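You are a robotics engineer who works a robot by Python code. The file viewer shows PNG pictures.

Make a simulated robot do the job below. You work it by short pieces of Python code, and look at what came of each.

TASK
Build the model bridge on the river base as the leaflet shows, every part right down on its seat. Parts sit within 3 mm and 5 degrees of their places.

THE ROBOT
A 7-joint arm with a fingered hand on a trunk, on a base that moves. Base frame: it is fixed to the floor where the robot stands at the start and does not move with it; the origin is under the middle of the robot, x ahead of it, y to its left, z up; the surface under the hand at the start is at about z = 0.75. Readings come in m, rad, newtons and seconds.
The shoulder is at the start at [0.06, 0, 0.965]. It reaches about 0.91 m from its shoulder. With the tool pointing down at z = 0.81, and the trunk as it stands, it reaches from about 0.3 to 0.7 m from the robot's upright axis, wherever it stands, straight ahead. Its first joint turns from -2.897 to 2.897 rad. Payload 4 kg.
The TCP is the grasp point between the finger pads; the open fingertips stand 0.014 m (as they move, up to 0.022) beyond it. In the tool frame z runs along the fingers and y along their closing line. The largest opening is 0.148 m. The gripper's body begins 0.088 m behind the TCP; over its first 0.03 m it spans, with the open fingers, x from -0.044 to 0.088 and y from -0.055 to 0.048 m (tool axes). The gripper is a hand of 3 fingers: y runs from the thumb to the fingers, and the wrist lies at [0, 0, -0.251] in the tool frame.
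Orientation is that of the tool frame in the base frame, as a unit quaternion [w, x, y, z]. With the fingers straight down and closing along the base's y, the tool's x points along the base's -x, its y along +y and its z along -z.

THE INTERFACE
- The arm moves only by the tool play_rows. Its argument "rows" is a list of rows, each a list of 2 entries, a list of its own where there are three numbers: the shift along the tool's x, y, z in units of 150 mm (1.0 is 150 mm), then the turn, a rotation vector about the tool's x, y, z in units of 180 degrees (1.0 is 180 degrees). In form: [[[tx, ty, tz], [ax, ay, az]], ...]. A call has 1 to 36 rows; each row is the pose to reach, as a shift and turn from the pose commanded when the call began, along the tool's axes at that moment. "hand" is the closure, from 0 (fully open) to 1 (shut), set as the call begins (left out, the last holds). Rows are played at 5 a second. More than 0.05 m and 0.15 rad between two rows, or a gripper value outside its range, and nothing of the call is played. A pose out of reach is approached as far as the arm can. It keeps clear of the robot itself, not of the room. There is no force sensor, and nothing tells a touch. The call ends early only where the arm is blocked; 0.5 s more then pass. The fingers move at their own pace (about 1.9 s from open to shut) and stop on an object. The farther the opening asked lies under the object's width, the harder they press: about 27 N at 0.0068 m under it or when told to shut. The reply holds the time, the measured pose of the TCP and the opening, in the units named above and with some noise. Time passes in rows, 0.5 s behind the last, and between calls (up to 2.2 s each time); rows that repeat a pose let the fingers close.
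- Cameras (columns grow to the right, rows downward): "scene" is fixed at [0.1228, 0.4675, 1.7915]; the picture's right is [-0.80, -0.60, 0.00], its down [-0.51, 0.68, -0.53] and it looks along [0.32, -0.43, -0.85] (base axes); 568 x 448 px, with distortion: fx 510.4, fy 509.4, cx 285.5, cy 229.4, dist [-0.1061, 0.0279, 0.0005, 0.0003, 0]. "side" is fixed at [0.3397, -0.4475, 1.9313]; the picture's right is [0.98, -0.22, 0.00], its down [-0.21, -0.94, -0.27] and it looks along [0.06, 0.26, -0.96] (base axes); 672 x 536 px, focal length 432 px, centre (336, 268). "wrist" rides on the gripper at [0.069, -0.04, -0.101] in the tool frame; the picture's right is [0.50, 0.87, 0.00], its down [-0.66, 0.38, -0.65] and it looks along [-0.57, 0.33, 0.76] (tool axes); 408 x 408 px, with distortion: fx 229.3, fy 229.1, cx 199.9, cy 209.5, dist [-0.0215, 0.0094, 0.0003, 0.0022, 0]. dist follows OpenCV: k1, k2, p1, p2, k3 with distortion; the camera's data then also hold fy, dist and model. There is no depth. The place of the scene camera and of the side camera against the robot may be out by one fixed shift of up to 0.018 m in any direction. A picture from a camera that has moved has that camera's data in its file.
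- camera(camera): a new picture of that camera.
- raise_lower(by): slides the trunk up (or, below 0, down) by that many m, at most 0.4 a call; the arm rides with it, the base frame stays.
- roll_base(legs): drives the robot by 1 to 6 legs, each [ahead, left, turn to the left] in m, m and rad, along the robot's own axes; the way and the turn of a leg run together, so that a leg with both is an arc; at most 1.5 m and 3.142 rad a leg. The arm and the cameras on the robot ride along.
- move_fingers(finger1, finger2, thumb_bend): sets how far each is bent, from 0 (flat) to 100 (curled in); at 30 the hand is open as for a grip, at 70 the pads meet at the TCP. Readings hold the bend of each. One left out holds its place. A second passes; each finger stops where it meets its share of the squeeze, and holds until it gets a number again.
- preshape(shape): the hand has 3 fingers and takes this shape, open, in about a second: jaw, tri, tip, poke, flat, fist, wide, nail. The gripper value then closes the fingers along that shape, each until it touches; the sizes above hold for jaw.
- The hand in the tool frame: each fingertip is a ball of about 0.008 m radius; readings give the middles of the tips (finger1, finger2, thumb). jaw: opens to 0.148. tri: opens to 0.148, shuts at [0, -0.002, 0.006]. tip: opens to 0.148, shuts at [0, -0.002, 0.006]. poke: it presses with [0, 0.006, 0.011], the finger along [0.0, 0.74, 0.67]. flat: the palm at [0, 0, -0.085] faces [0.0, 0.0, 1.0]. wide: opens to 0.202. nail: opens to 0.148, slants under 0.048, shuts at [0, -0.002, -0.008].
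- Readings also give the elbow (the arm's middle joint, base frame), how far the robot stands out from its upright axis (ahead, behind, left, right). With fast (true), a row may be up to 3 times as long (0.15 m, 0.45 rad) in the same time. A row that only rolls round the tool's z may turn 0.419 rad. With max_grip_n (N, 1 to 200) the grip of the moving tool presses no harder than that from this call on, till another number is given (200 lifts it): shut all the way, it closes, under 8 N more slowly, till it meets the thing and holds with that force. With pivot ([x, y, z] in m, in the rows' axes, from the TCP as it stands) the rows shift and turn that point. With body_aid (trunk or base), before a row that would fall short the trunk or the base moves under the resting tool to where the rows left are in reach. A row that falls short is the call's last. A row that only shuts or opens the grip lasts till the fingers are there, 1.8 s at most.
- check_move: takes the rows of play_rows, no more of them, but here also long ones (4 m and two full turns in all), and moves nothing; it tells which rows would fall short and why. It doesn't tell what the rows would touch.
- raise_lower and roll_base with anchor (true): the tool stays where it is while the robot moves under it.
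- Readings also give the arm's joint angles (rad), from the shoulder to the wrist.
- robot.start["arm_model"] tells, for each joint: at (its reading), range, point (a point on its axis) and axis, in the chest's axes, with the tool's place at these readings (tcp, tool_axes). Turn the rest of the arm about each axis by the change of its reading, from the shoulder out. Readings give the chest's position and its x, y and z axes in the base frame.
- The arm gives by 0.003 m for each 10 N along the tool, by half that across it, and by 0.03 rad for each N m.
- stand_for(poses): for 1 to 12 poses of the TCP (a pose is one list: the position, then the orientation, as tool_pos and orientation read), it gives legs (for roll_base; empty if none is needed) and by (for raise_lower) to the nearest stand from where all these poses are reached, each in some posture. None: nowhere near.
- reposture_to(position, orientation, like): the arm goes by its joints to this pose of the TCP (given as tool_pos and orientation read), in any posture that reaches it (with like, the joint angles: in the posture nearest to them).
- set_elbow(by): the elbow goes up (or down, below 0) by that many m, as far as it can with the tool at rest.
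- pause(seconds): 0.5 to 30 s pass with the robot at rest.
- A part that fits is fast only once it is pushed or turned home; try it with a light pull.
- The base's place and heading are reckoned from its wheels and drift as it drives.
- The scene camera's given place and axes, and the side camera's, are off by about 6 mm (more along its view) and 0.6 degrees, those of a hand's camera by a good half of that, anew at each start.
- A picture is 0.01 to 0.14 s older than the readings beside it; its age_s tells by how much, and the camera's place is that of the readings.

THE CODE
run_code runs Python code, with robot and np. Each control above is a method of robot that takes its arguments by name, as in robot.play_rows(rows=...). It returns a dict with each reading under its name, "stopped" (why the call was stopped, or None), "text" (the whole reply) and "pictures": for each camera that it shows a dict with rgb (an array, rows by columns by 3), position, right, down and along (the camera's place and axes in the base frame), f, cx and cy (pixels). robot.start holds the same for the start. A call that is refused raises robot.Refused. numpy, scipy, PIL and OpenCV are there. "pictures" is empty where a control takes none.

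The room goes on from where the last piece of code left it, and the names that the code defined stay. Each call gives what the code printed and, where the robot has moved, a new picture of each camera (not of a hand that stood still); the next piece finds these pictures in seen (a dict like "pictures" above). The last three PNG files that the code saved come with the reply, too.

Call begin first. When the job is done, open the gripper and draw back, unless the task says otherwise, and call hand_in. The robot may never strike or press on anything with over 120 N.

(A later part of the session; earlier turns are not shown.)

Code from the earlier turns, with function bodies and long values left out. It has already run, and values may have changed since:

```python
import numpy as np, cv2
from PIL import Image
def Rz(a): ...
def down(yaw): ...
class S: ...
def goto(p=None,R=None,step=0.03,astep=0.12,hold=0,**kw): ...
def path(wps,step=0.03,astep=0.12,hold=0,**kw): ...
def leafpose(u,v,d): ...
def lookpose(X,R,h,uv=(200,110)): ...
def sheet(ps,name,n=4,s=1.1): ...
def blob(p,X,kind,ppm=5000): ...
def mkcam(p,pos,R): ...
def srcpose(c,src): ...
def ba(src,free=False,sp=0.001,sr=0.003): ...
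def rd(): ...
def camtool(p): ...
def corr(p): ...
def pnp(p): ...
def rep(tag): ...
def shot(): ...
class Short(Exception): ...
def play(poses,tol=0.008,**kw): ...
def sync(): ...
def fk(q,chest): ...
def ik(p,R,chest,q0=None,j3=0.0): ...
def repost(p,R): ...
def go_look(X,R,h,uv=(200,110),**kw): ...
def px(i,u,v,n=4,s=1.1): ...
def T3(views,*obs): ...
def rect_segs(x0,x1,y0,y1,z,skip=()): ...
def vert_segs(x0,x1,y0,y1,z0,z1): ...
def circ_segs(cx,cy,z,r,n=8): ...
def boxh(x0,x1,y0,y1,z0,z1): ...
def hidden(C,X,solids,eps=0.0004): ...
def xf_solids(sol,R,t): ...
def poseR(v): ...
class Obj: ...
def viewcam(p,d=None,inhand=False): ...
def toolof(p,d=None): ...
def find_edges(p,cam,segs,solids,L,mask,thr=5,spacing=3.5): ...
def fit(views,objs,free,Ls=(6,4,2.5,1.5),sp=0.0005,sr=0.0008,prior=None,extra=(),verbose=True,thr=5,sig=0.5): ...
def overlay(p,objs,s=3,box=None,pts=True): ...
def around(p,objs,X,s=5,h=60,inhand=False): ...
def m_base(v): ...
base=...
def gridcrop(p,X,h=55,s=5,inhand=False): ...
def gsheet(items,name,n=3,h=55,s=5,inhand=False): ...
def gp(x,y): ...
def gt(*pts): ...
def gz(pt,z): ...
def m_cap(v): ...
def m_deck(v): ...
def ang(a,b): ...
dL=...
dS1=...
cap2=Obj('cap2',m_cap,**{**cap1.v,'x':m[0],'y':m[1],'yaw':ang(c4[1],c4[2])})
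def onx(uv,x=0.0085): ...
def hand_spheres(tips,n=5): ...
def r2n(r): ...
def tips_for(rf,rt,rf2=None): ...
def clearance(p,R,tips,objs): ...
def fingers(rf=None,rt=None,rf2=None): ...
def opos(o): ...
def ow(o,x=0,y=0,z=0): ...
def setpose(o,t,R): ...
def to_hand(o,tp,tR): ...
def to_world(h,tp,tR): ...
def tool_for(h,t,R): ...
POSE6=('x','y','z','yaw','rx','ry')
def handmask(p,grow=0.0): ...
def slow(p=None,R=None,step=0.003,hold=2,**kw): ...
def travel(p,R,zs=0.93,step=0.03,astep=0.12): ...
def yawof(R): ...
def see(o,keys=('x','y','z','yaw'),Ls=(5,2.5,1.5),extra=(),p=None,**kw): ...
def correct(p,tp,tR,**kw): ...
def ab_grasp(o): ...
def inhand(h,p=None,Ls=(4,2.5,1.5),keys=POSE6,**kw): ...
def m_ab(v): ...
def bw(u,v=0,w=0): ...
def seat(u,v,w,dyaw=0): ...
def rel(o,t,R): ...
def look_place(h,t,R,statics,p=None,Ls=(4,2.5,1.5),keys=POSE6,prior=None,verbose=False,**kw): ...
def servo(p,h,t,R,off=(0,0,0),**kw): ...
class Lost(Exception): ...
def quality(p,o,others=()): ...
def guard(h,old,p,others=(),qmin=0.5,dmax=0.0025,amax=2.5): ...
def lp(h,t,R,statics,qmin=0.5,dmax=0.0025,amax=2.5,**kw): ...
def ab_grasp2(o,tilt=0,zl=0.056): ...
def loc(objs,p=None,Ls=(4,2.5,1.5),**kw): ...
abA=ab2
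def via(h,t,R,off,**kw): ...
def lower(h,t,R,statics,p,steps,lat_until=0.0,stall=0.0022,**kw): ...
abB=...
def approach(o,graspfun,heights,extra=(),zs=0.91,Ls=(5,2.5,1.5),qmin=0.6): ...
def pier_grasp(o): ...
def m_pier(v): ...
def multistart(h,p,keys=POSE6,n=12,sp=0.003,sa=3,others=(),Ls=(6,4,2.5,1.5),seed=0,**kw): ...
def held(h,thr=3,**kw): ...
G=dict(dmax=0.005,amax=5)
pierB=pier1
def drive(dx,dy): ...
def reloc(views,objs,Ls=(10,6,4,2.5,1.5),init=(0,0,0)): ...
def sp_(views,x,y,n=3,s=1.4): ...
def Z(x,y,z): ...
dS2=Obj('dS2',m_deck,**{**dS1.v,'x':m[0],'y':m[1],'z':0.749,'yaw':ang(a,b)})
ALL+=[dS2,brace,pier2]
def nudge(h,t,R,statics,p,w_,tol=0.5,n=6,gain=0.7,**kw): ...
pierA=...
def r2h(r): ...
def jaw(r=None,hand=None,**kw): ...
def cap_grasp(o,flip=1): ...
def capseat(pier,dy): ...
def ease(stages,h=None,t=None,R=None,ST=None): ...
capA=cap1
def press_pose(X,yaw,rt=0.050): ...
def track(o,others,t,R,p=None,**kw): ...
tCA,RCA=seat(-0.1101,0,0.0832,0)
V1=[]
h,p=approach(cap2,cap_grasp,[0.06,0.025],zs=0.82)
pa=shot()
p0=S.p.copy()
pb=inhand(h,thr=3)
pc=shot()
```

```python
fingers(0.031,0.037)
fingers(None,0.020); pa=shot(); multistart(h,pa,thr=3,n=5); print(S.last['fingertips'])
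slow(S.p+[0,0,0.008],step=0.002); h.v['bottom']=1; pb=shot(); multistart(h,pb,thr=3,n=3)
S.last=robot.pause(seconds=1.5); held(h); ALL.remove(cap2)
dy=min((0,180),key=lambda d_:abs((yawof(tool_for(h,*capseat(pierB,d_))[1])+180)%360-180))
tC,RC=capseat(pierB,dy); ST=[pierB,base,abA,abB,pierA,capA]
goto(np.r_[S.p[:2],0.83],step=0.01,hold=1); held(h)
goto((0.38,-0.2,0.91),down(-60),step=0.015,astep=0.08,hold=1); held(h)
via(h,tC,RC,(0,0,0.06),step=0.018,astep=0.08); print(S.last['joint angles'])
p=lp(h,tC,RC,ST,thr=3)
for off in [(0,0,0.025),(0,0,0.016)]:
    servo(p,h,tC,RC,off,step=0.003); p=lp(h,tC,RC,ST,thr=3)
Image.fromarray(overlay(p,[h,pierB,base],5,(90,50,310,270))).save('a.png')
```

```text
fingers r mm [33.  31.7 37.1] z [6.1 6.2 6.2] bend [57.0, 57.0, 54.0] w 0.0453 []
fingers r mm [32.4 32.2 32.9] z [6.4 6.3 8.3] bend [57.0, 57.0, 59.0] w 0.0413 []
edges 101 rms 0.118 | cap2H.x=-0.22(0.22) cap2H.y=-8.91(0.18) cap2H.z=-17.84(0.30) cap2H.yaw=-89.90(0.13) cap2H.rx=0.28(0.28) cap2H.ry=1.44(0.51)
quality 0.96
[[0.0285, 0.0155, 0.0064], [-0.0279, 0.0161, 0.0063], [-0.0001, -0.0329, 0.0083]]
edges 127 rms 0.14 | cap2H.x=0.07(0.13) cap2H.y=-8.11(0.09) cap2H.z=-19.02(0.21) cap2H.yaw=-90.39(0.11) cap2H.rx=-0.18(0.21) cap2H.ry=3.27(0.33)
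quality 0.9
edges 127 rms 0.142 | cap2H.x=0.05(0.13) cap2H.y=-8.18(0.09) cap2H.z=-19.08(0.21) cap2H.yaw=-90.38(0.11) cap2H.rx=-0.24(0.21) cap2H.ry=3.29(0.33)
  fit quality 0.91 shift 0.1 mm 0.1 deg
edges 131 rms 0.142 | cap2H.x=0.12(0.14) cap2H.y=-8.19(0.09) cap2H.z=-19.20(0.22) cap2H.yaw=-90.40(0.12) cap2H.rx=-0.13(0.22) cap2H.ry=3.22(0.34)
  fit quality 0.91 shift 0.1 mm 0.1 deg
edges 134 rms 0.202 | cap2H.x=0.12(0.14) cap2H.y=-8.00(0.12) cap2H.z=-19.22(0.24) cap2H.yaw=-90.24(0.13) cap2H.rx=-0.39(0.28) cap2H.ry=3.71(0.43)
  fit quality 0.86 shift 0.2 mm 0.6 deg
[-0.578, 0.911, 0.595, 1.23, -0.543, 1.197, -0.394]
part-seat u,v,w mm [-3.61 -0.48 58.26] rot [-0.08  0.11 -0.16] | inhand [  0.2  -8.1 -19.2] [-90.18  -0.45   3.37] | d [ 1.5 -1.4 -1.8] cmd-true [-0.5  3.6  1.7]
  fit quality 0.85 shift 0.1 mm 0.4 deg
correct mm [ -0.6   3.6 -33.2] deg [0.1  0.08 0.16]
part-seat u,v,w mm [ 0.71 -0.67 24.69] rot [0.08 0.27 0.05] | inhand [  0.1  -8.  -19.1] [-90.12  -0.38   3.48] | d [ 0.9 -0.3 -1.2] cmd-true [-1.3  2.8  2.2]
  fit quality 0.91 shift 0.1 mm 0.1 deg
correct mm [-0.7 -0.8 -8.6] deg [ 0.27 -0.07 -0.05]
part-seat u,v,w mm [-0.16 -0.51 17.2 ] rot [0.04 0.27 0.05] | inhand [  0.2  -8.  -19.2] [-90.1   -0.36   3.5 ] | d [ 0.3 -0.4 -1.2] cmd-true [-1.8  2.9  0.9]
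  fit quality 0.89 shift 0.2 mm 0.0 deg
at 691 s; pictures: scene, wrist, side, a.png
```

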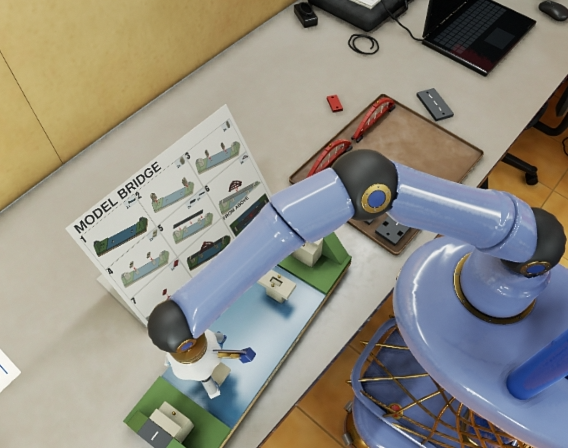

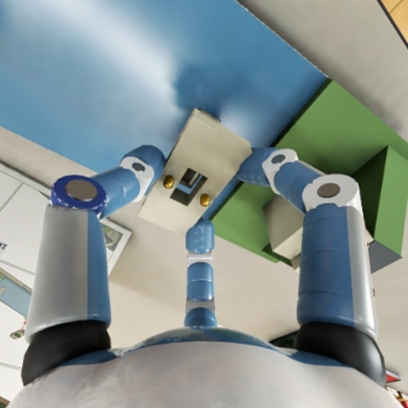

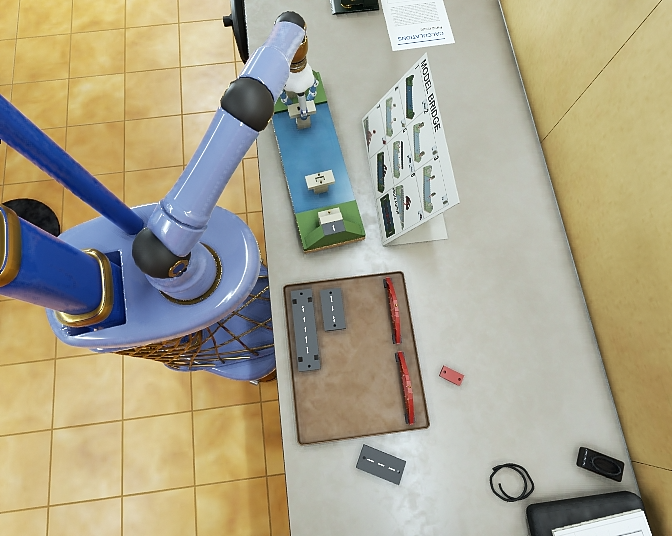

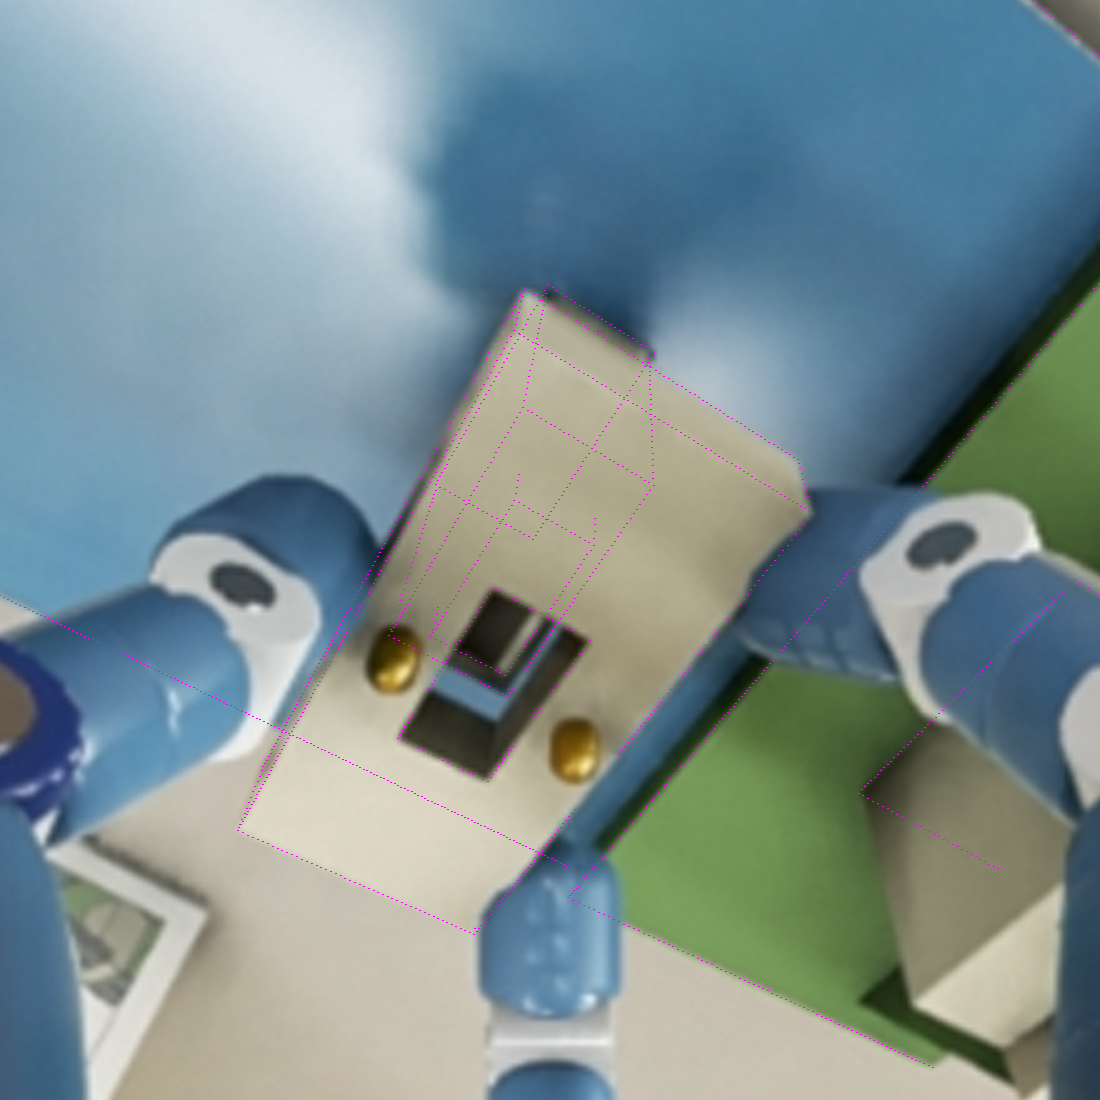

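```python
p,ok=nudge(h,tC,RC,ST,p,0.013,thr=3)
if ok: p,ok=lower(h,tC,RC,ST,p,[0.011,0.009,0.007],0.0095,thr=3,**G)
if ok: p,ok=lower(h,tC,RC,ST,p,[0.004,0.002,0.0,-0.001],0.1,thr=3,stall=0.003,**G)
if ok and p['rel'][0][2]<1:
    goto(hold=4,max_grip_n=2); print(S.last['fingertips']); p=look_place(h,tC,RC,ST,thr=3)
    ease([(None,0.040),(0.042,None)],h,tC,RC,ST)
    capB=cap2; capB.name='capB'; setpose(capB,tC,RC); capB.v['bottom']=1; ALL.append(capB)
    slow(S.p+[0,0,0.04],step=0.004); fingers(0.075,0.075)
    V1=[go_look(bw(0.11,0,0.097),down(yaw),0.90,uv=(200,150)) for yaw in(40,-30,-100)]
    fit(V1,[capB,pierB,base,abB],[(capB,k) for k in POSE6],Ls=(4,2.5,1.5),sp=0.001,thr=3); print(rel(capB,*seat(0.1101,0,0.0836,0 if abs(capB.v['yaw']-92)<20 else 180)),[quality(v,capB,[base]) for v in V1])
    sheet([around(v,[capB],bw(0.11,0,0.09),4,70) for v in V1],'a.png',3,1)
```

```text
part-seat u,v,w mm [ 0.11  0.05 13.47] rot [0.17 0.29 0.01] | inhand [ -0.1  -8.1 -19. ] [-90.11  -0.52   3.47] | d [ 0.9 -0.5 -0.6] cmd-true [-1.8  2.7  1.9]
  fit quality 0.89 shift 0.4 mm 0.2 deg
part-seat u,v,w mm [ 0.02  0.52 11.39] rot [0.11 0.12 0.08] | inhand [  0.1  -8.  -19.2] [-90.06  -0.42   3.65] | d [ 1.1 -1.4 -1.1] cmd-true [-1.1  2.8  1.3]
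  fit quality 0.88 shift 0.3 mm 0.2 deg
part-seat u,v,w mm [-0.59 -0.16  9.84] rot [ 0.09 -0.02  0.17] | inhand [  0.2  -7.9 -19.2] [-90.    -0.39   3.76] | d [ 1.1 -0.2 -0.2] cmd-true [-1.4  3.4  0.8]
  fit quality 0.87 shift 0.1 mm 0.1 deg
part-seat u,v,w mm [-0.17 -0.34  7.55] rot [0.09 0.01 0.11] | inhand [  0.2  -7.9 -19.3] [-90.02  -0.39   3.79] | d [ 0.6 -0.2 -0.7] cmd-true [-1.7  3.4  1.1]
  fit quality 0.87 shift 0.0 mm 0.0 deg
part-seat u,v,w mm [ 0.26 -0.73  4.74] rot [ 0.19 -0.01  0.14] | inhand [  0.2  -7.9 -19.2] [-90.01  -0.43   3.8 ] | d [ 1.3  0.6 -0.8] cmd-true [-2.1  2.9  0.4]
  fit quality 0.86 shift 0.0 mm 0.0 deg
part-seat u,v,w mm [ 0.46 -0.8   2.19] rot [0.09 0.03 0.1 ] | inhand [  0.2  -8.  -19.2] [-90.04  -0.39   3.76] | d [ 1.2  0.  -0.8] cmd-true [-2.1  2.7  0.9]
  fit quality 0.85 shift 0.0 mm 0.1 deg
part-seat u,v,w mm [ 0.67 -0.46 -0.16] rot [ 0.09 -0.1   0.1 ] | inhand [  0.2  -7.9 -19.3] [-90.03  -0.4    3.89] | d [1.5 0.4 0.5] cmd-true [-1.8  2.6  1.3]
  fit quality 0.85 shift 0.1 mm 0.1 deg
part-seat u,v,w mm [ 0.52  0.19 -1.17] rot [-0.04 -0.04  0.11] | inhand [  0.2  -7.9 -19.3] [-90.07  -0.26   3.83] | d [ 2.  -1.   0.6] cmd-true [-1.1  2.7  1.3]
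  fit quality 0.85 shift 0.1 mm 0.2 deg
[[0.0276, 0.0166, 0.0074], [-0.0284, 0.0165, 0.0061], [-0.0004, -0.0319, 0.0097]]
part-seat u,v,w mm [ 1.18  0.16 -1.22] rot [-0.08  0.8   0.32] | inhand [  0.2  -7.2 -19.4] [-89.85  -0.22   2.98] | d [ 2.  -1.   0.6] cmd-true [-1.1  2.7  1.2]
fingers r mm [31.3 33.2 35.8] z [ 7.6  6.5 10. ] bend [57.0, 56.0, 59.0] w 0.0438 []
part-seat u,v,w mm [ 0.19 -0.25 -1.6 ] rot [-0.41 -2.66  1.08] | inhand [  0.6  -8.2 -19.9] [-89.12   0.2    6.45] | d [ 2.  -1.   0.7] cmd-true [-1.1  2.7  1. ]
fingers r mm [36.  37.2 38.4] z [7.  7.  9.6] bend [55.0, 54.0, 58.0] w 0.05 []
part-seat u,v,w mm [ 1.12 -0.56 -2.15] rot [-1.04 -3.42  0.87] | inhand [  0.9  -7.2 -20.4] [-89.4   0.8   7.2] | d [ 1.9 -1.   0.6] cmd-true [-1.1  2.7  1.1]
fingers r mm [53.  54.2 57.1] z [6.6 6.5 7. ] bend [46.0, 45.0, 46.0] w 0.0796 []
edges 1313 rms 0.157 | capB.x=417.30(0.07) capB.y=333.24(0.08) capB.z=833.45(0.12) capB.yaw=-87.21(0.08) capB.rx=-0.15(0.18) capB.ry=0.70(0.27)
(array([-0.093 ,  0.8268, -0.1456]), array([ 0.1515, -0.7009,  1.0125])) [1.0, 0.9365079365079365, 0.948905109489051]
at 717 s; pictures: scene, wrist, side, a.png
```

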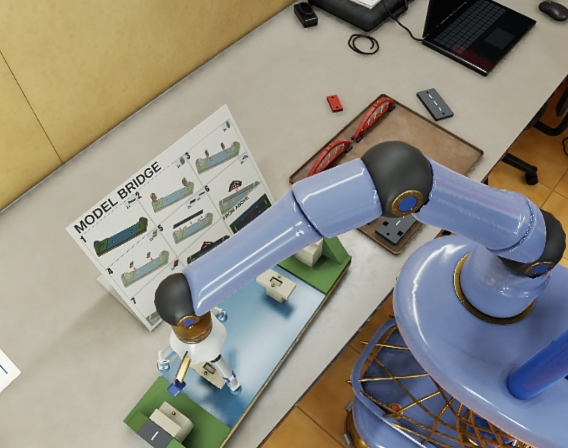

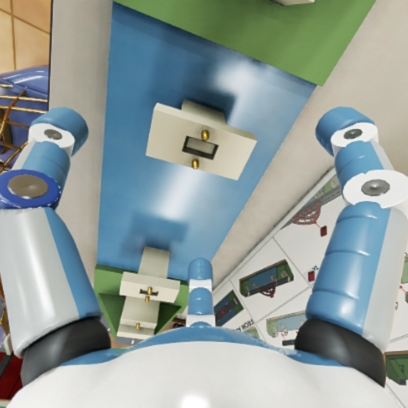

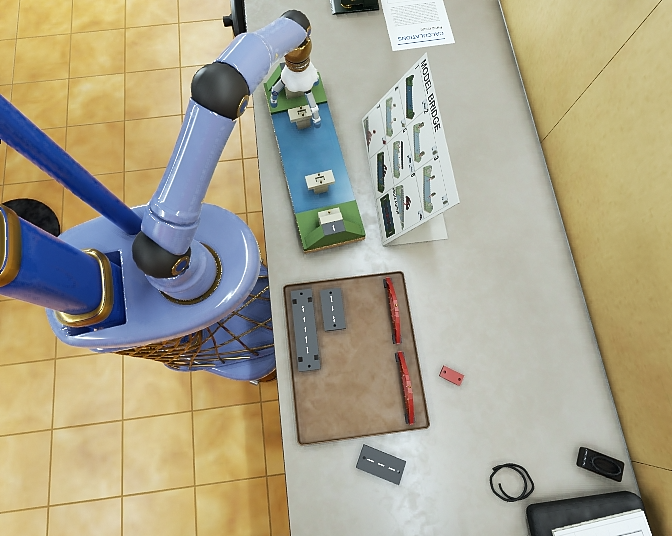

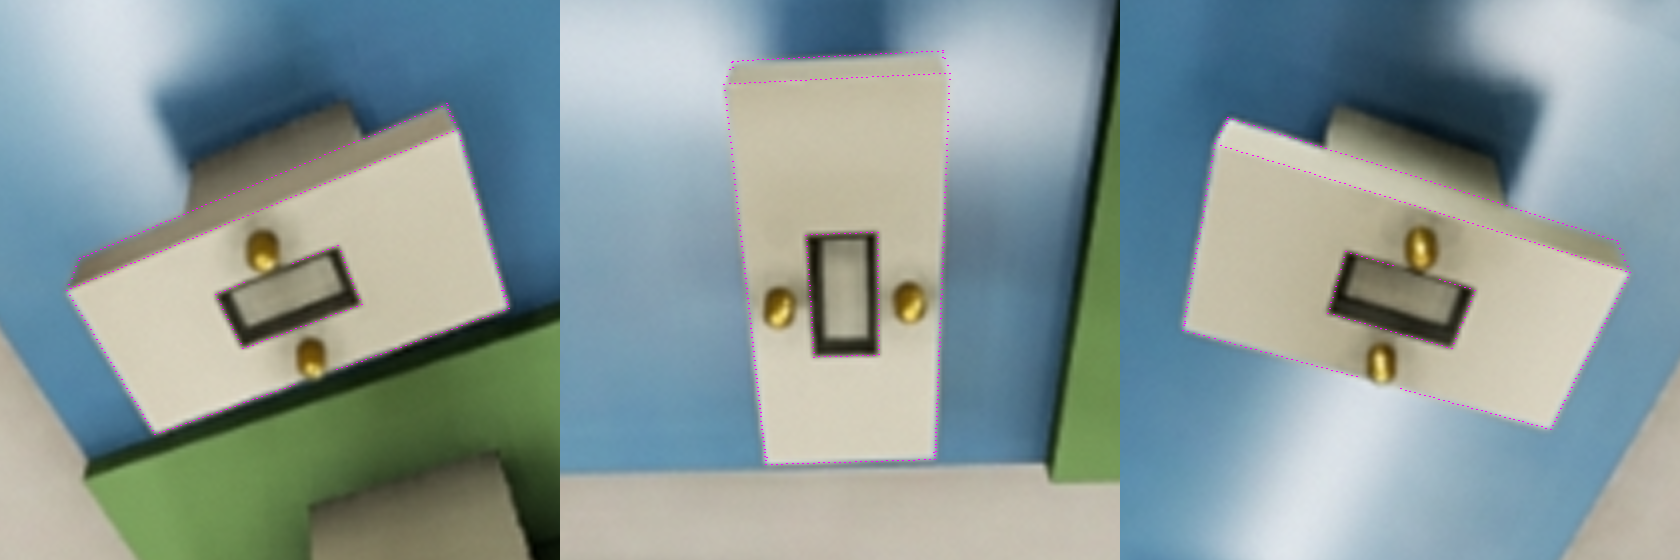

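```python
def fingers(rf=None,rt=None,rf2=None,wait=8):
    kw={}
    if rf is not None: kw['finger1']=float(r2n(rf)); kw['finger2']=float(r2n(rf if rf2 is None else rf2))
    if rt is not None: kw['thumb_bend']=float(r2n(rt))
    S.last=robot.move_fingers(**kw); t0=np.array(S.last['fingertips'])
    for k in range(wait):
        rd(); t=np.array(S.last['fingertips'])
        if np.abs(t-t0).max()<0.0004: break
        t0=t
    print('fingers r mm',(np.hypot(t[:,0],t[:,1])*1000).round(1),'z',(t[:,2]*1000).round(1),'bend',S.last['bend'],'waited',k+1)
def force(n): goto(hold=0,max_grip_n=n)
def deck_grasp(o,flip=-1,rf=0.030):
    gR=down(o.v['yaw']+(180 if flip<0 else 0)); yc=0.5*rf-0.0068-o.v['w']/2
    return ow(o,0,0,0.0080)-gR@np.array([0,yc,0.006]),gR
force(9)
for o in(dS1,dS2): o.v.update(l=0.113,hx=0.0455,hx2=0.0455)
gp_,gR=deck_grasp(dS1); print(yawof(gR),clearance(gp_,gR,tips_for(0.040,0.062),[dS1,dL]))
travel(gp_+[0,0,0.12],gR,zs=0.91); fingers(0.040,0.062)
h,p=approach(dS1,deck_grasp,[0.06,0.02],zs=0.82)
Image.fromarray(overlay(p,[h],3)).save('a.png')
```

```text
-95.21577738596342 {'dS1': np.float64(3.5), 'dL': np.float64(0.4)}
fingers r mm [41.4 41.4 64.8] z [5.9 5.5 5.7] bend [52.0, 52.0, 41.0] waited 4
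edges 139 rms 0.138 | dS1.x=384.09(0.05) dS1.y=-233.39(0.06) dS1.z=752.30(0.24) dS1.yaw=84.81(0.08)
  quality 0.94
correct mm [  0.1   2.8 -41.8] deg [ 0.09 -0.27  0.28]
edges 169 rms 0.158 | dS1.x=384.20(0.04) dS1.y=-233.26(0.04) dS1.z=752.13(0.15) dS1.yaw=84.81(0.06)
  quality 0.91
correct mm [  0.2   1.3 -18.2] deg [-0.22  0.15 -0.2 ]
edges 178 rms 0.149 | dS1.x=382.75(0.03) dS1.y=-233.89(0.04) dS1.z=752.74(0.11) dS1.yaw=84.77(0.05)
  quality 0.93
inhand [  1.  -21.5 -16.4] [-179.98    0.15   -0.15] grasp err [0.8 0.9 2.5]
at 730 s; pictures: scene, wrist, side, a.png
```

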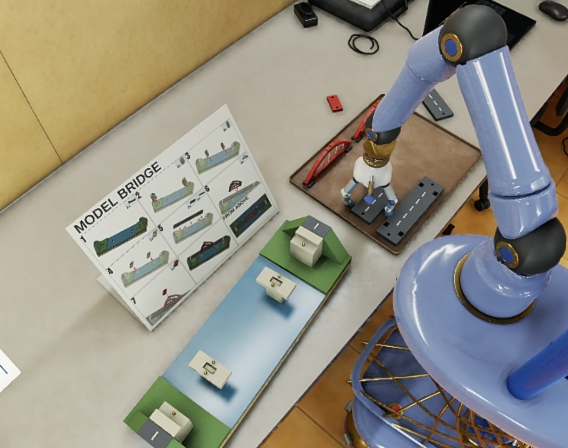

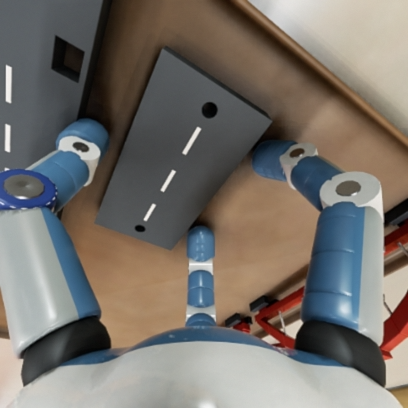

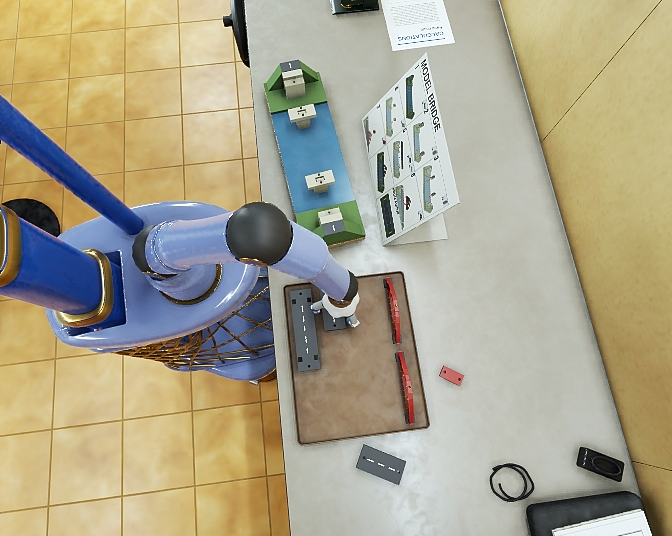

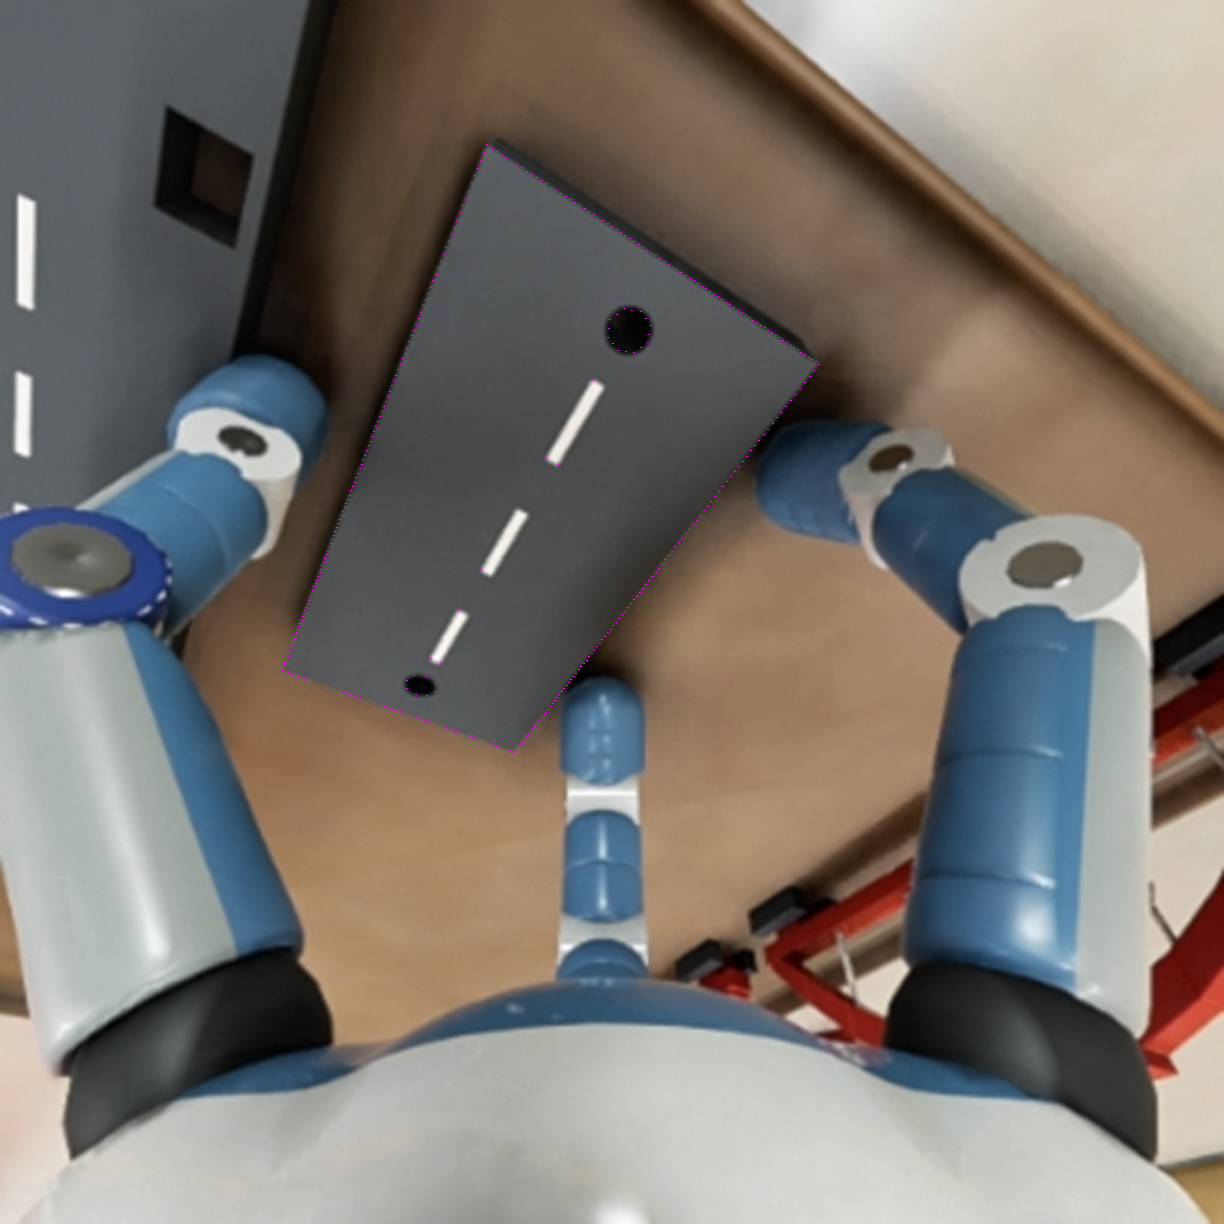

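```python
for k in range(3):
    slow(S.p+[0,0,-0.001],step=0.001); p=inhand(h,thr=3); print(S.p,S.last['tool_pos'],S.last['fingertips'])
slow(S.p+[0,0,0.003],step=0.001); p=inhand(h,thr=3)
```

```text
edges 182 rms 0.146 | dS1H.x=0.91(0.08) dS1H.y=-21.67(0.08) dS1H.z=-16.38(0.17) dS1H.yaw=-179.99(0.06) dS1H.rx=0.33(0.45) dS1H.ry=0.14(0.15)
[ 0.4049 -0.2317  0.7661] [0.4053, -0.2336, 0.7685] [[0.0358, 0.0207, 0.0059], [-0.0364, 0.0214, 0.0063], [-0.0003, -0.0648, 0.0057]]
edges 181 rms 0.15 | dS1H.x=0.37(0.08) dS1H.y=-21.60(0.08) dS1H.z=-16.10(0.18) dS1H.yaw=-179.97(0.06) dS1H.rx=0.39(0.48) dS1H.ry=0.35(0.15)
[ 0.4049 -0.2317  0.7651] [0.4061, -0.2345, 0.769] [[0.0358, 0.0207, 0.0059], [-0.0348, 0.0206, 0.0066], [-0.0003, -0.0648, 0.0057]]
edges 183 rms 0.152 | dS1H.x=0.73(0.08) dS1H.y=-21.79(0.08) dS1H.z=-15.94(0.18) dS1H.yaw=-179.95(0.06) dS1H.rx=0.58(0.45) dS1H.ry=0.25(0.15)
[ 0.4049 -0.2317  0.7641] [0.4063, -0.2341, 0.7689] [[0.0358, 0.0207, 0.0059], [-0.0361, 0.0197, 0.0052], [-0.0003, -0.0648, 0.0057]]
edges 180 rms 0.149 | dS1H.x=1.05(0.08) dS1H.y=-21.45(0.07) dS1H.z=-16.55(0.17) dS1H.yaw=-179.94(0.06) dS1H.rx=0.33(0.41) dS1H.ry=0.07(0.14)
at 734 s; pictures: scene, wrist, side
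```

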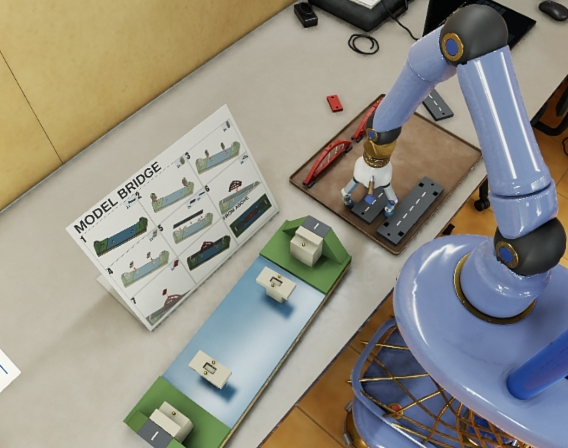

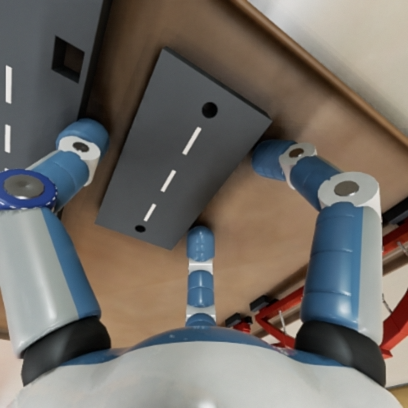

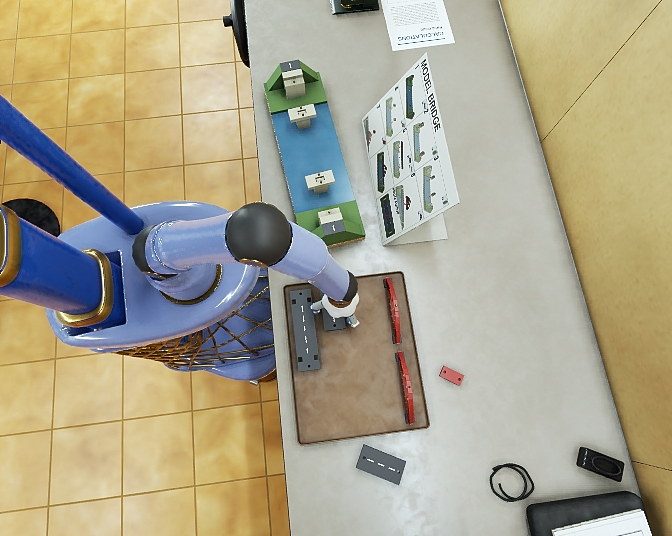

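```python
slow(S.p+[0,0,0.001],step=0.001); p=inhand(h,thr=3)
fingers(0.029,0.059); pa=inhand(h,thr=3)
fingers(None,0.043); pa=shot(); multistart(h,pa,thr=3,n=4); print(S.last['fingertips'])
slow(S.p+[0,0,0.008],step=0.002); pb=shot(); multistart(h,pb,thr=3,n=3)
p0=S.p.copy()
path([(p0+[0,0,0.012],None),(p0+[0.012,0.0,0.012],None),(p0+[0.0,0,0.0],None),(p0+[0,0,0.012],None),(p0,None)],step=0.015,hold=10)
pb=held(h); print(S.last['fingertips'])
sheet([overlay(x,[h],3,(50,30,330,280)) for x in(pa,pb)],'a.png',2,1)
```

```text
edges 180 rms 0.143 | dS1H.x=0.99(0.08) dS1H.y=-21.50(0.08) dS1H.z=-16.77(0.17) dS1H.yaw=-179.95(0.06) dS1H.rx=0.22(0.45) dS1H.ry=0.07(0.14)
fingers r mm [37.6 38.4 60. ] z [6.9 6.9 6.4] bend [54.0, 54.0, 43.0] waited 1
edges 180 rms 0.147 | dS1H.x=1.25(0.08) dS1H.y=-21.49(0.08) dS1H.z=-17.22(0.17) dS1H.yaw=-179.97(0.06) dS1H.rx=0.23(0.45) dS1H.ry=0.09(0.15)
fingers r mm [38.9 39.3 48.1] z [7.5 6.9 6.9] bend [53.0, 53.0, 50.0] waited 2
edges 146 rms 0.16 | dS1H.x=1.38(0.09) dS1H.y=-14.40(0.09) dS1H.z=-17.16(0.21) dS1H.yaw=-179.85(0.06) dS1H.rx=0.65(0.40) dS1H.ry=0.08(0.17)
quality 0.95
[[0.0329, 0.0208, 0.0075], [-0.0335, 0.0206, 0.0069], [-0.0001, -0.0481, 0.0069]]
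edges 144 rms 0.216 | dS1H.x=0.71(0.12) dS1H.y=-11.81(0.10) dS1H.z=-15.89(0.25) dS1H.yaw=-179.22(0.07) dS1H.rx=2.77(0.34) dS1H.ry=-0.65(0.20)
quality 0.86
edges 145 rms 0.196 | dS1H.x=0.71(0.11) dS1H.y=-11.75(0.10) dS1H.z=-15.77(0.24) dS1H.yaw=-179.35(0.07) dS1H.rx=2.83(0.34) dS1H.ry=-0.73(0.19)
  fit quality 0.88 shift 0.1 mm 0.2 deg
[[0.0323, 0.0262, 0.0082], [-0.0342, 0.0251, 0.0079], [0.0004, -0.0453, 0.0067]]
at 742 s; pictures: scene, wrist, side, a.png
```

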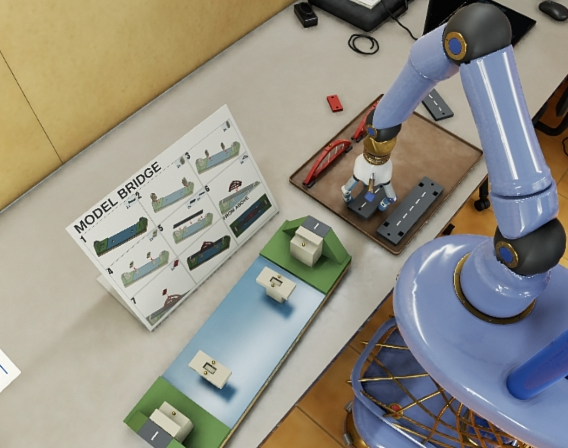

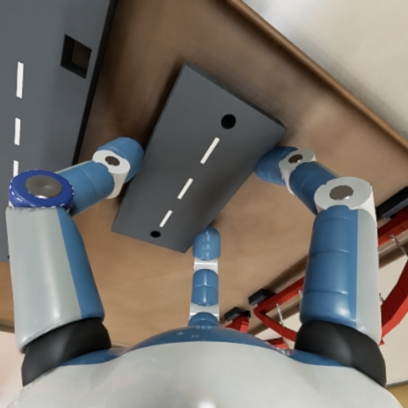

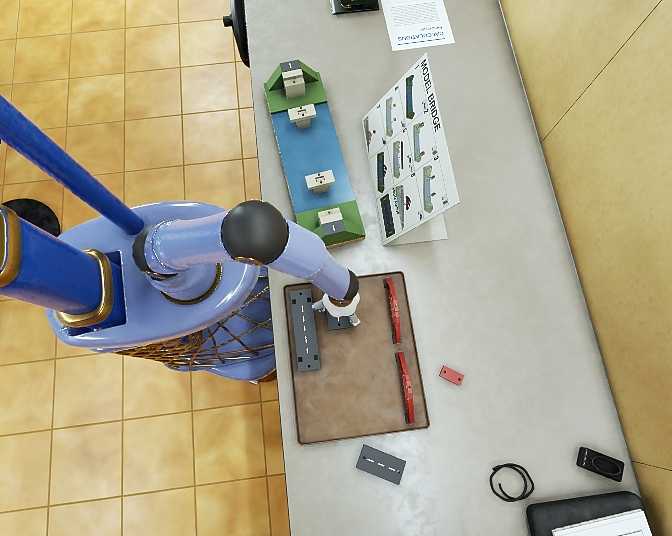

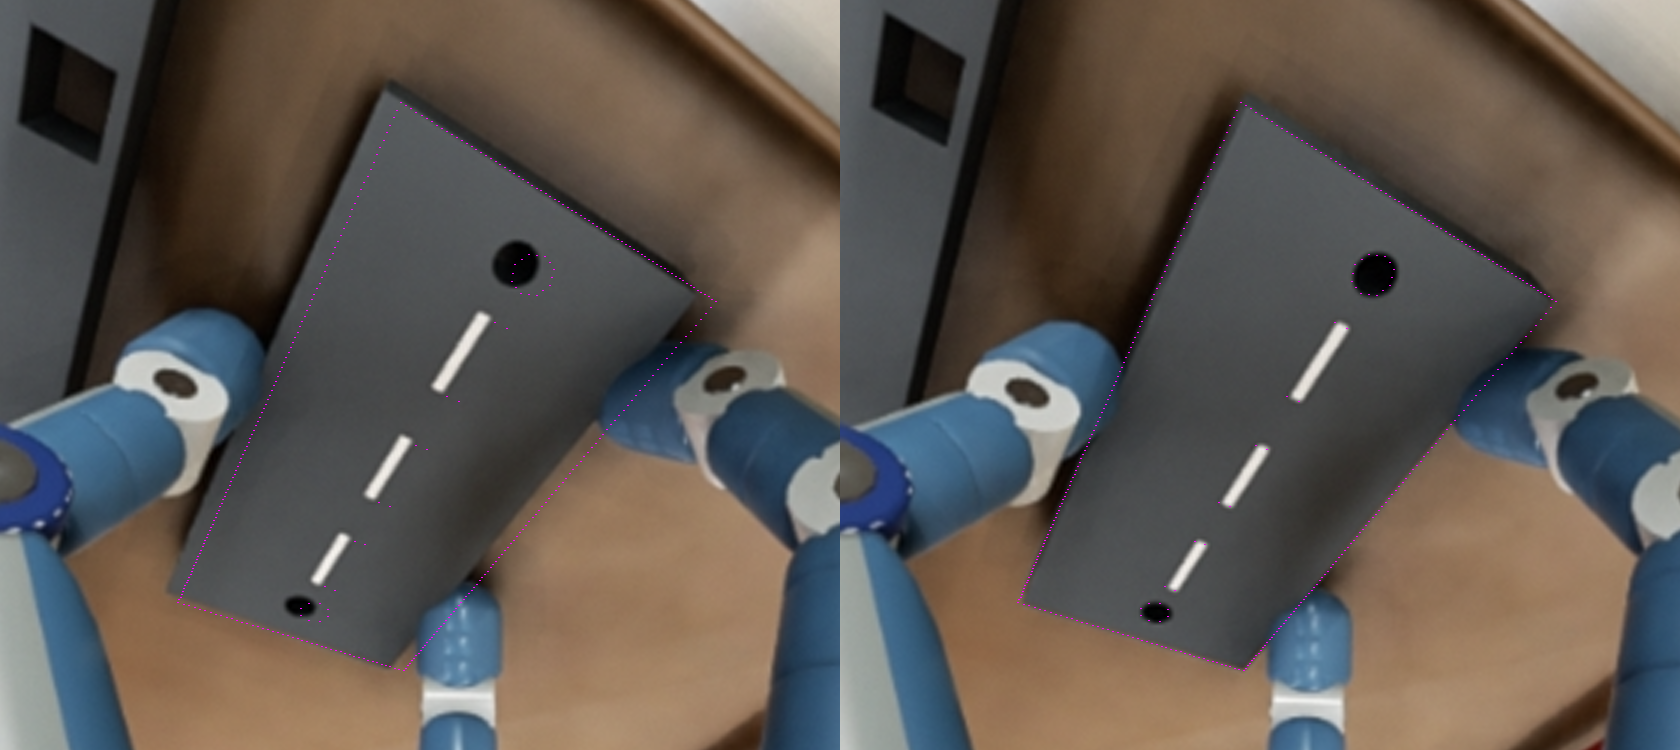

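```python
fingers(None,0.037); pb=shot(); multistart(h,pb,thr=3,n=3); print(S.last['fingertips'])
path([(p0+[0,0,0.012],None),(p0+[0.012,0.0,0.012],None),(p0+[0.0,0,0.0],None),(p0+[0,0,0.012],None),(p0,None)],step=0.015,hold=10)
pb=held(h); print(S.last['fingertips'])
sheet([overlay(x,[h],3,(50,30,330,280)) for x in(pb,)],'a.png',1,1)
```

```text
fingers r mm [42.4 42.9 44.6] z [8.1 6.9 7.5] bend [51.0, 51.0, 51.0] waited 1
edges 146 rms 0.202 | dS1H.x=0.71(0.11) dS1H.y=-10.77(0.10) dS1H.z=-16.86(0.23) dS1H.yaw=-179.10(0.07) dS1H.rx=1.67(0.33) dS1H.ry=-0.46(0.19)
quality 0.9
[[0.0345, 0.0246, 0.0081], [-0.0342, 0.0259, 0.0069], [0.0001, -0.0446, 0.0075]]
edges 145 rms 0.207 | dS1H.x=0.73(0.11) dS1H.y=-10.72(0.10) dS1H.z=-16.91(0.24) dS1H.yaw=-179.08(0.07) dS1H.rx=1.68(0.33) dS1H.ry=-0.43(0.19)
  fit quality 0.91 shift 0.1 mm 0.0 deg
[[0.0345, 0.0246, 0.0081], [-0.0342, 0.0259, 0.0069], [-0.0004, -0.0443, 0.0067]]
at 747 s; pictures: scene, wrist, side, a.png
```

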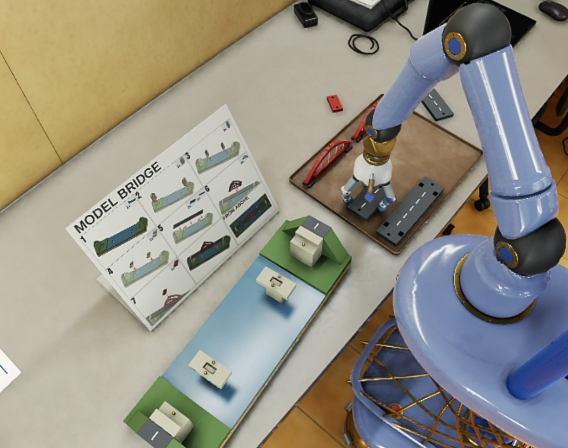

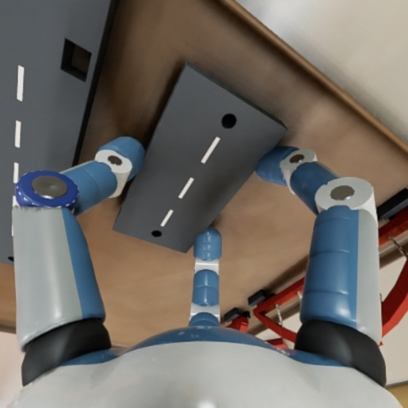

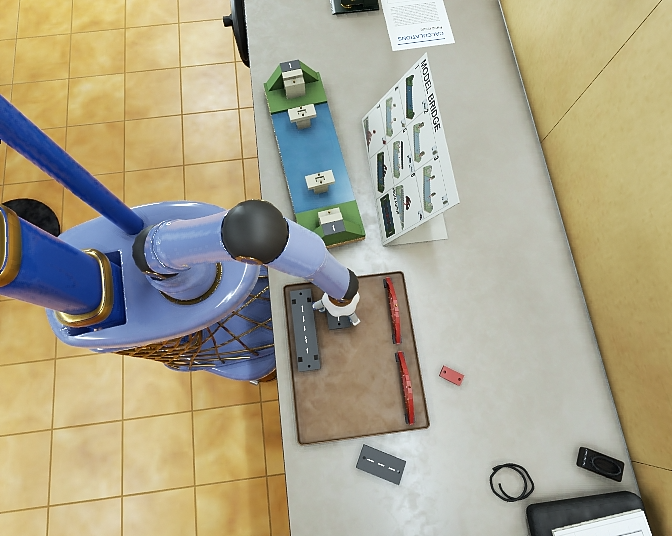

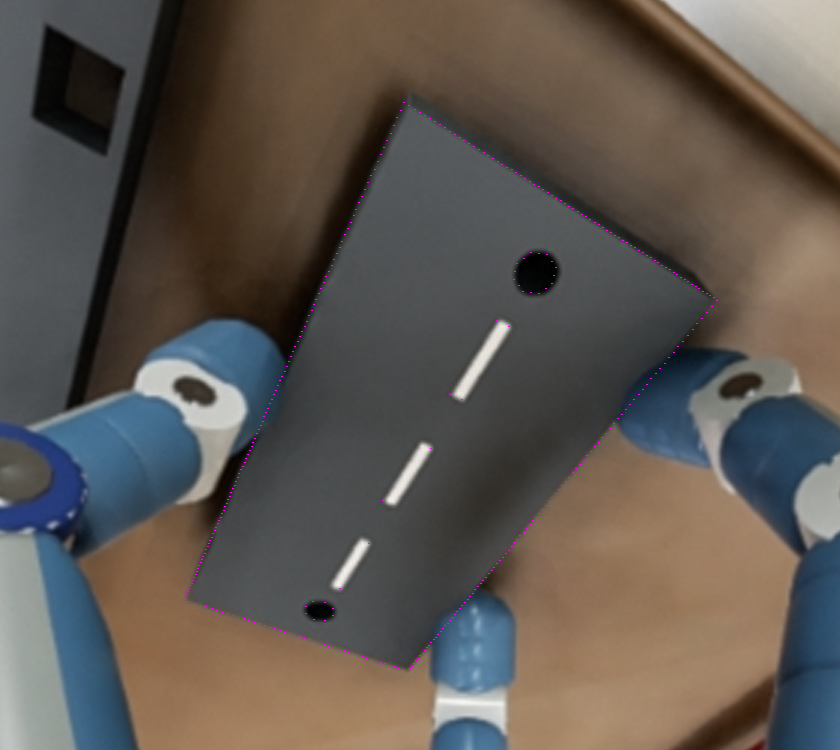

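```python
def cap_peg(c,sgn):
    a,b=ow(c,0.0122,0,0.014),ow(c,-0.0122,0,0.014); ua,ub=[(Rz(base.v['yaw']).T@(x-opos(base)))[0]*sgn for x in(a,b)]
    return a if ua>ub else b
def span(a,b,h,yaw_tool):
    t=(a+b)/2; y=ang(a,b); print('peg distance',np.linalg.norm(a-b),'u,v',[(Rz(base.v['yaw']).T@(x-opos(base))*1000).round(1) for x in(a,b)])
    y=min((y,y+180),key=lambda y_:abs((yawof(tool_for(h,t,Rz(y_))[1])-yaw_tool+180)%360-180)); return t,Rz(y)
ALL.remove(dS1)
def ab_peg(o):
    x=ow(o,-0.0121,0,0.068); return x
tD,RD=span(cap_peg(capB,1),ab_peg(abB),h,-88); ST=[capB,abB,base,pierB,capA,pierA]
goto(np.r_[S.p[:2],0.83],step=0.01,hold=1); held(h)
goto((0.39,-0.17,0.905),step=0.012,hold=1); held(h)
via(h,tD,RD,(0,0,0.04),step=0.015,astep=0.08); print(S.last['joint angles'])
DP={'rx':0.7,'ry':0.7}
p=lp(h,tD,RD,ST,thr=3,prior=DP)
for off in [(0,0,0.022),(0,0,0.016)]:
    servo(p,h,tD,RD,off,step=0.003); p=lp(h,tD,RD,ST,thr=3,prior=DP)
Image.fromarray(overlay(p,[h,capB,abB,base],3)).save('a.png')
```

```text
peg distance 0.09068663950817307 u,v [array([122. ,   1. ,  97.6]), array([212.7,   0.2,  97.8])]
edges 143 rms 0.176 | dS1H.x=-0.69(0.09) dS1H.y=-10.99(0.09) dS1H.z=-16.31(0.20) dS1H.yaw=-179.22(0.07) dS1H.rx=2.28(0.31) dS1H.ry=0.27(0.17)
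  fit quality 0.89 shift 1.6 mm 0.9 deg
edges 142 rms 0.18 | dS1H.x=-0.62(0.09) dS1H.y=-10.90(0.09) dS1H.z=-16.43(0.20) dS1H.yaw=-179.26(0.07) dS1H.rx=2.25(0.30) dS1H.ry=0.31(0.16)
  fit quality 0.88 shift 0.2 mm 0.1 deg
[-0.82, 0.941, 0.229, 1.072, -0.239, 1.122, 1.047]
part-seat u,v,w mm [-5.23  0.33 39.1 ] rot [ 0.08  0.05 -0.06] | inhand [ -0.7 -10.8 -16.4] [-179.12    2.25    0.37] | d [ 0.8 -1.4  0.1] cmd-true [0.3 5.4 0.9]
  fit quality 0.89 shift 0.2 mm 0.2 deg
correct mm [  0.1   5.2 -17.1] deg [ 0.05 -0.08  0.06]
part-seat u,v,w mm [ 1.83 -0.74 22.53] rot [-0.22  0.01 -0.02] | inhand [ -0.8 -10.7 -16.4] [-179.1     1.97    0.37] | d [ 2.5 -1.1  0.5] cmd-true [-0.4  3.6  0.4]
  fit quality 0.89 shift 0.1 mm 0.3 deg
correct mm [-0.6 -1.8 -6.6] deg [-0.    0.22  0.02]
part-seat u,v,w mm [ 1.44 -0.39 16.63] rot [-0.05  0.05 -0.11] | inhand [ -0.8 -10.8 -16.4] [-179.14    2.11    0.29] | d [ 1.7 -0.3  0.8] cmd-true [-0.7  2.1 -0.2]
  fit quality 0.88 shift 0.1 mm 0.2 deg
at 762 s; pictures: scene, wrist, side, a.png
```

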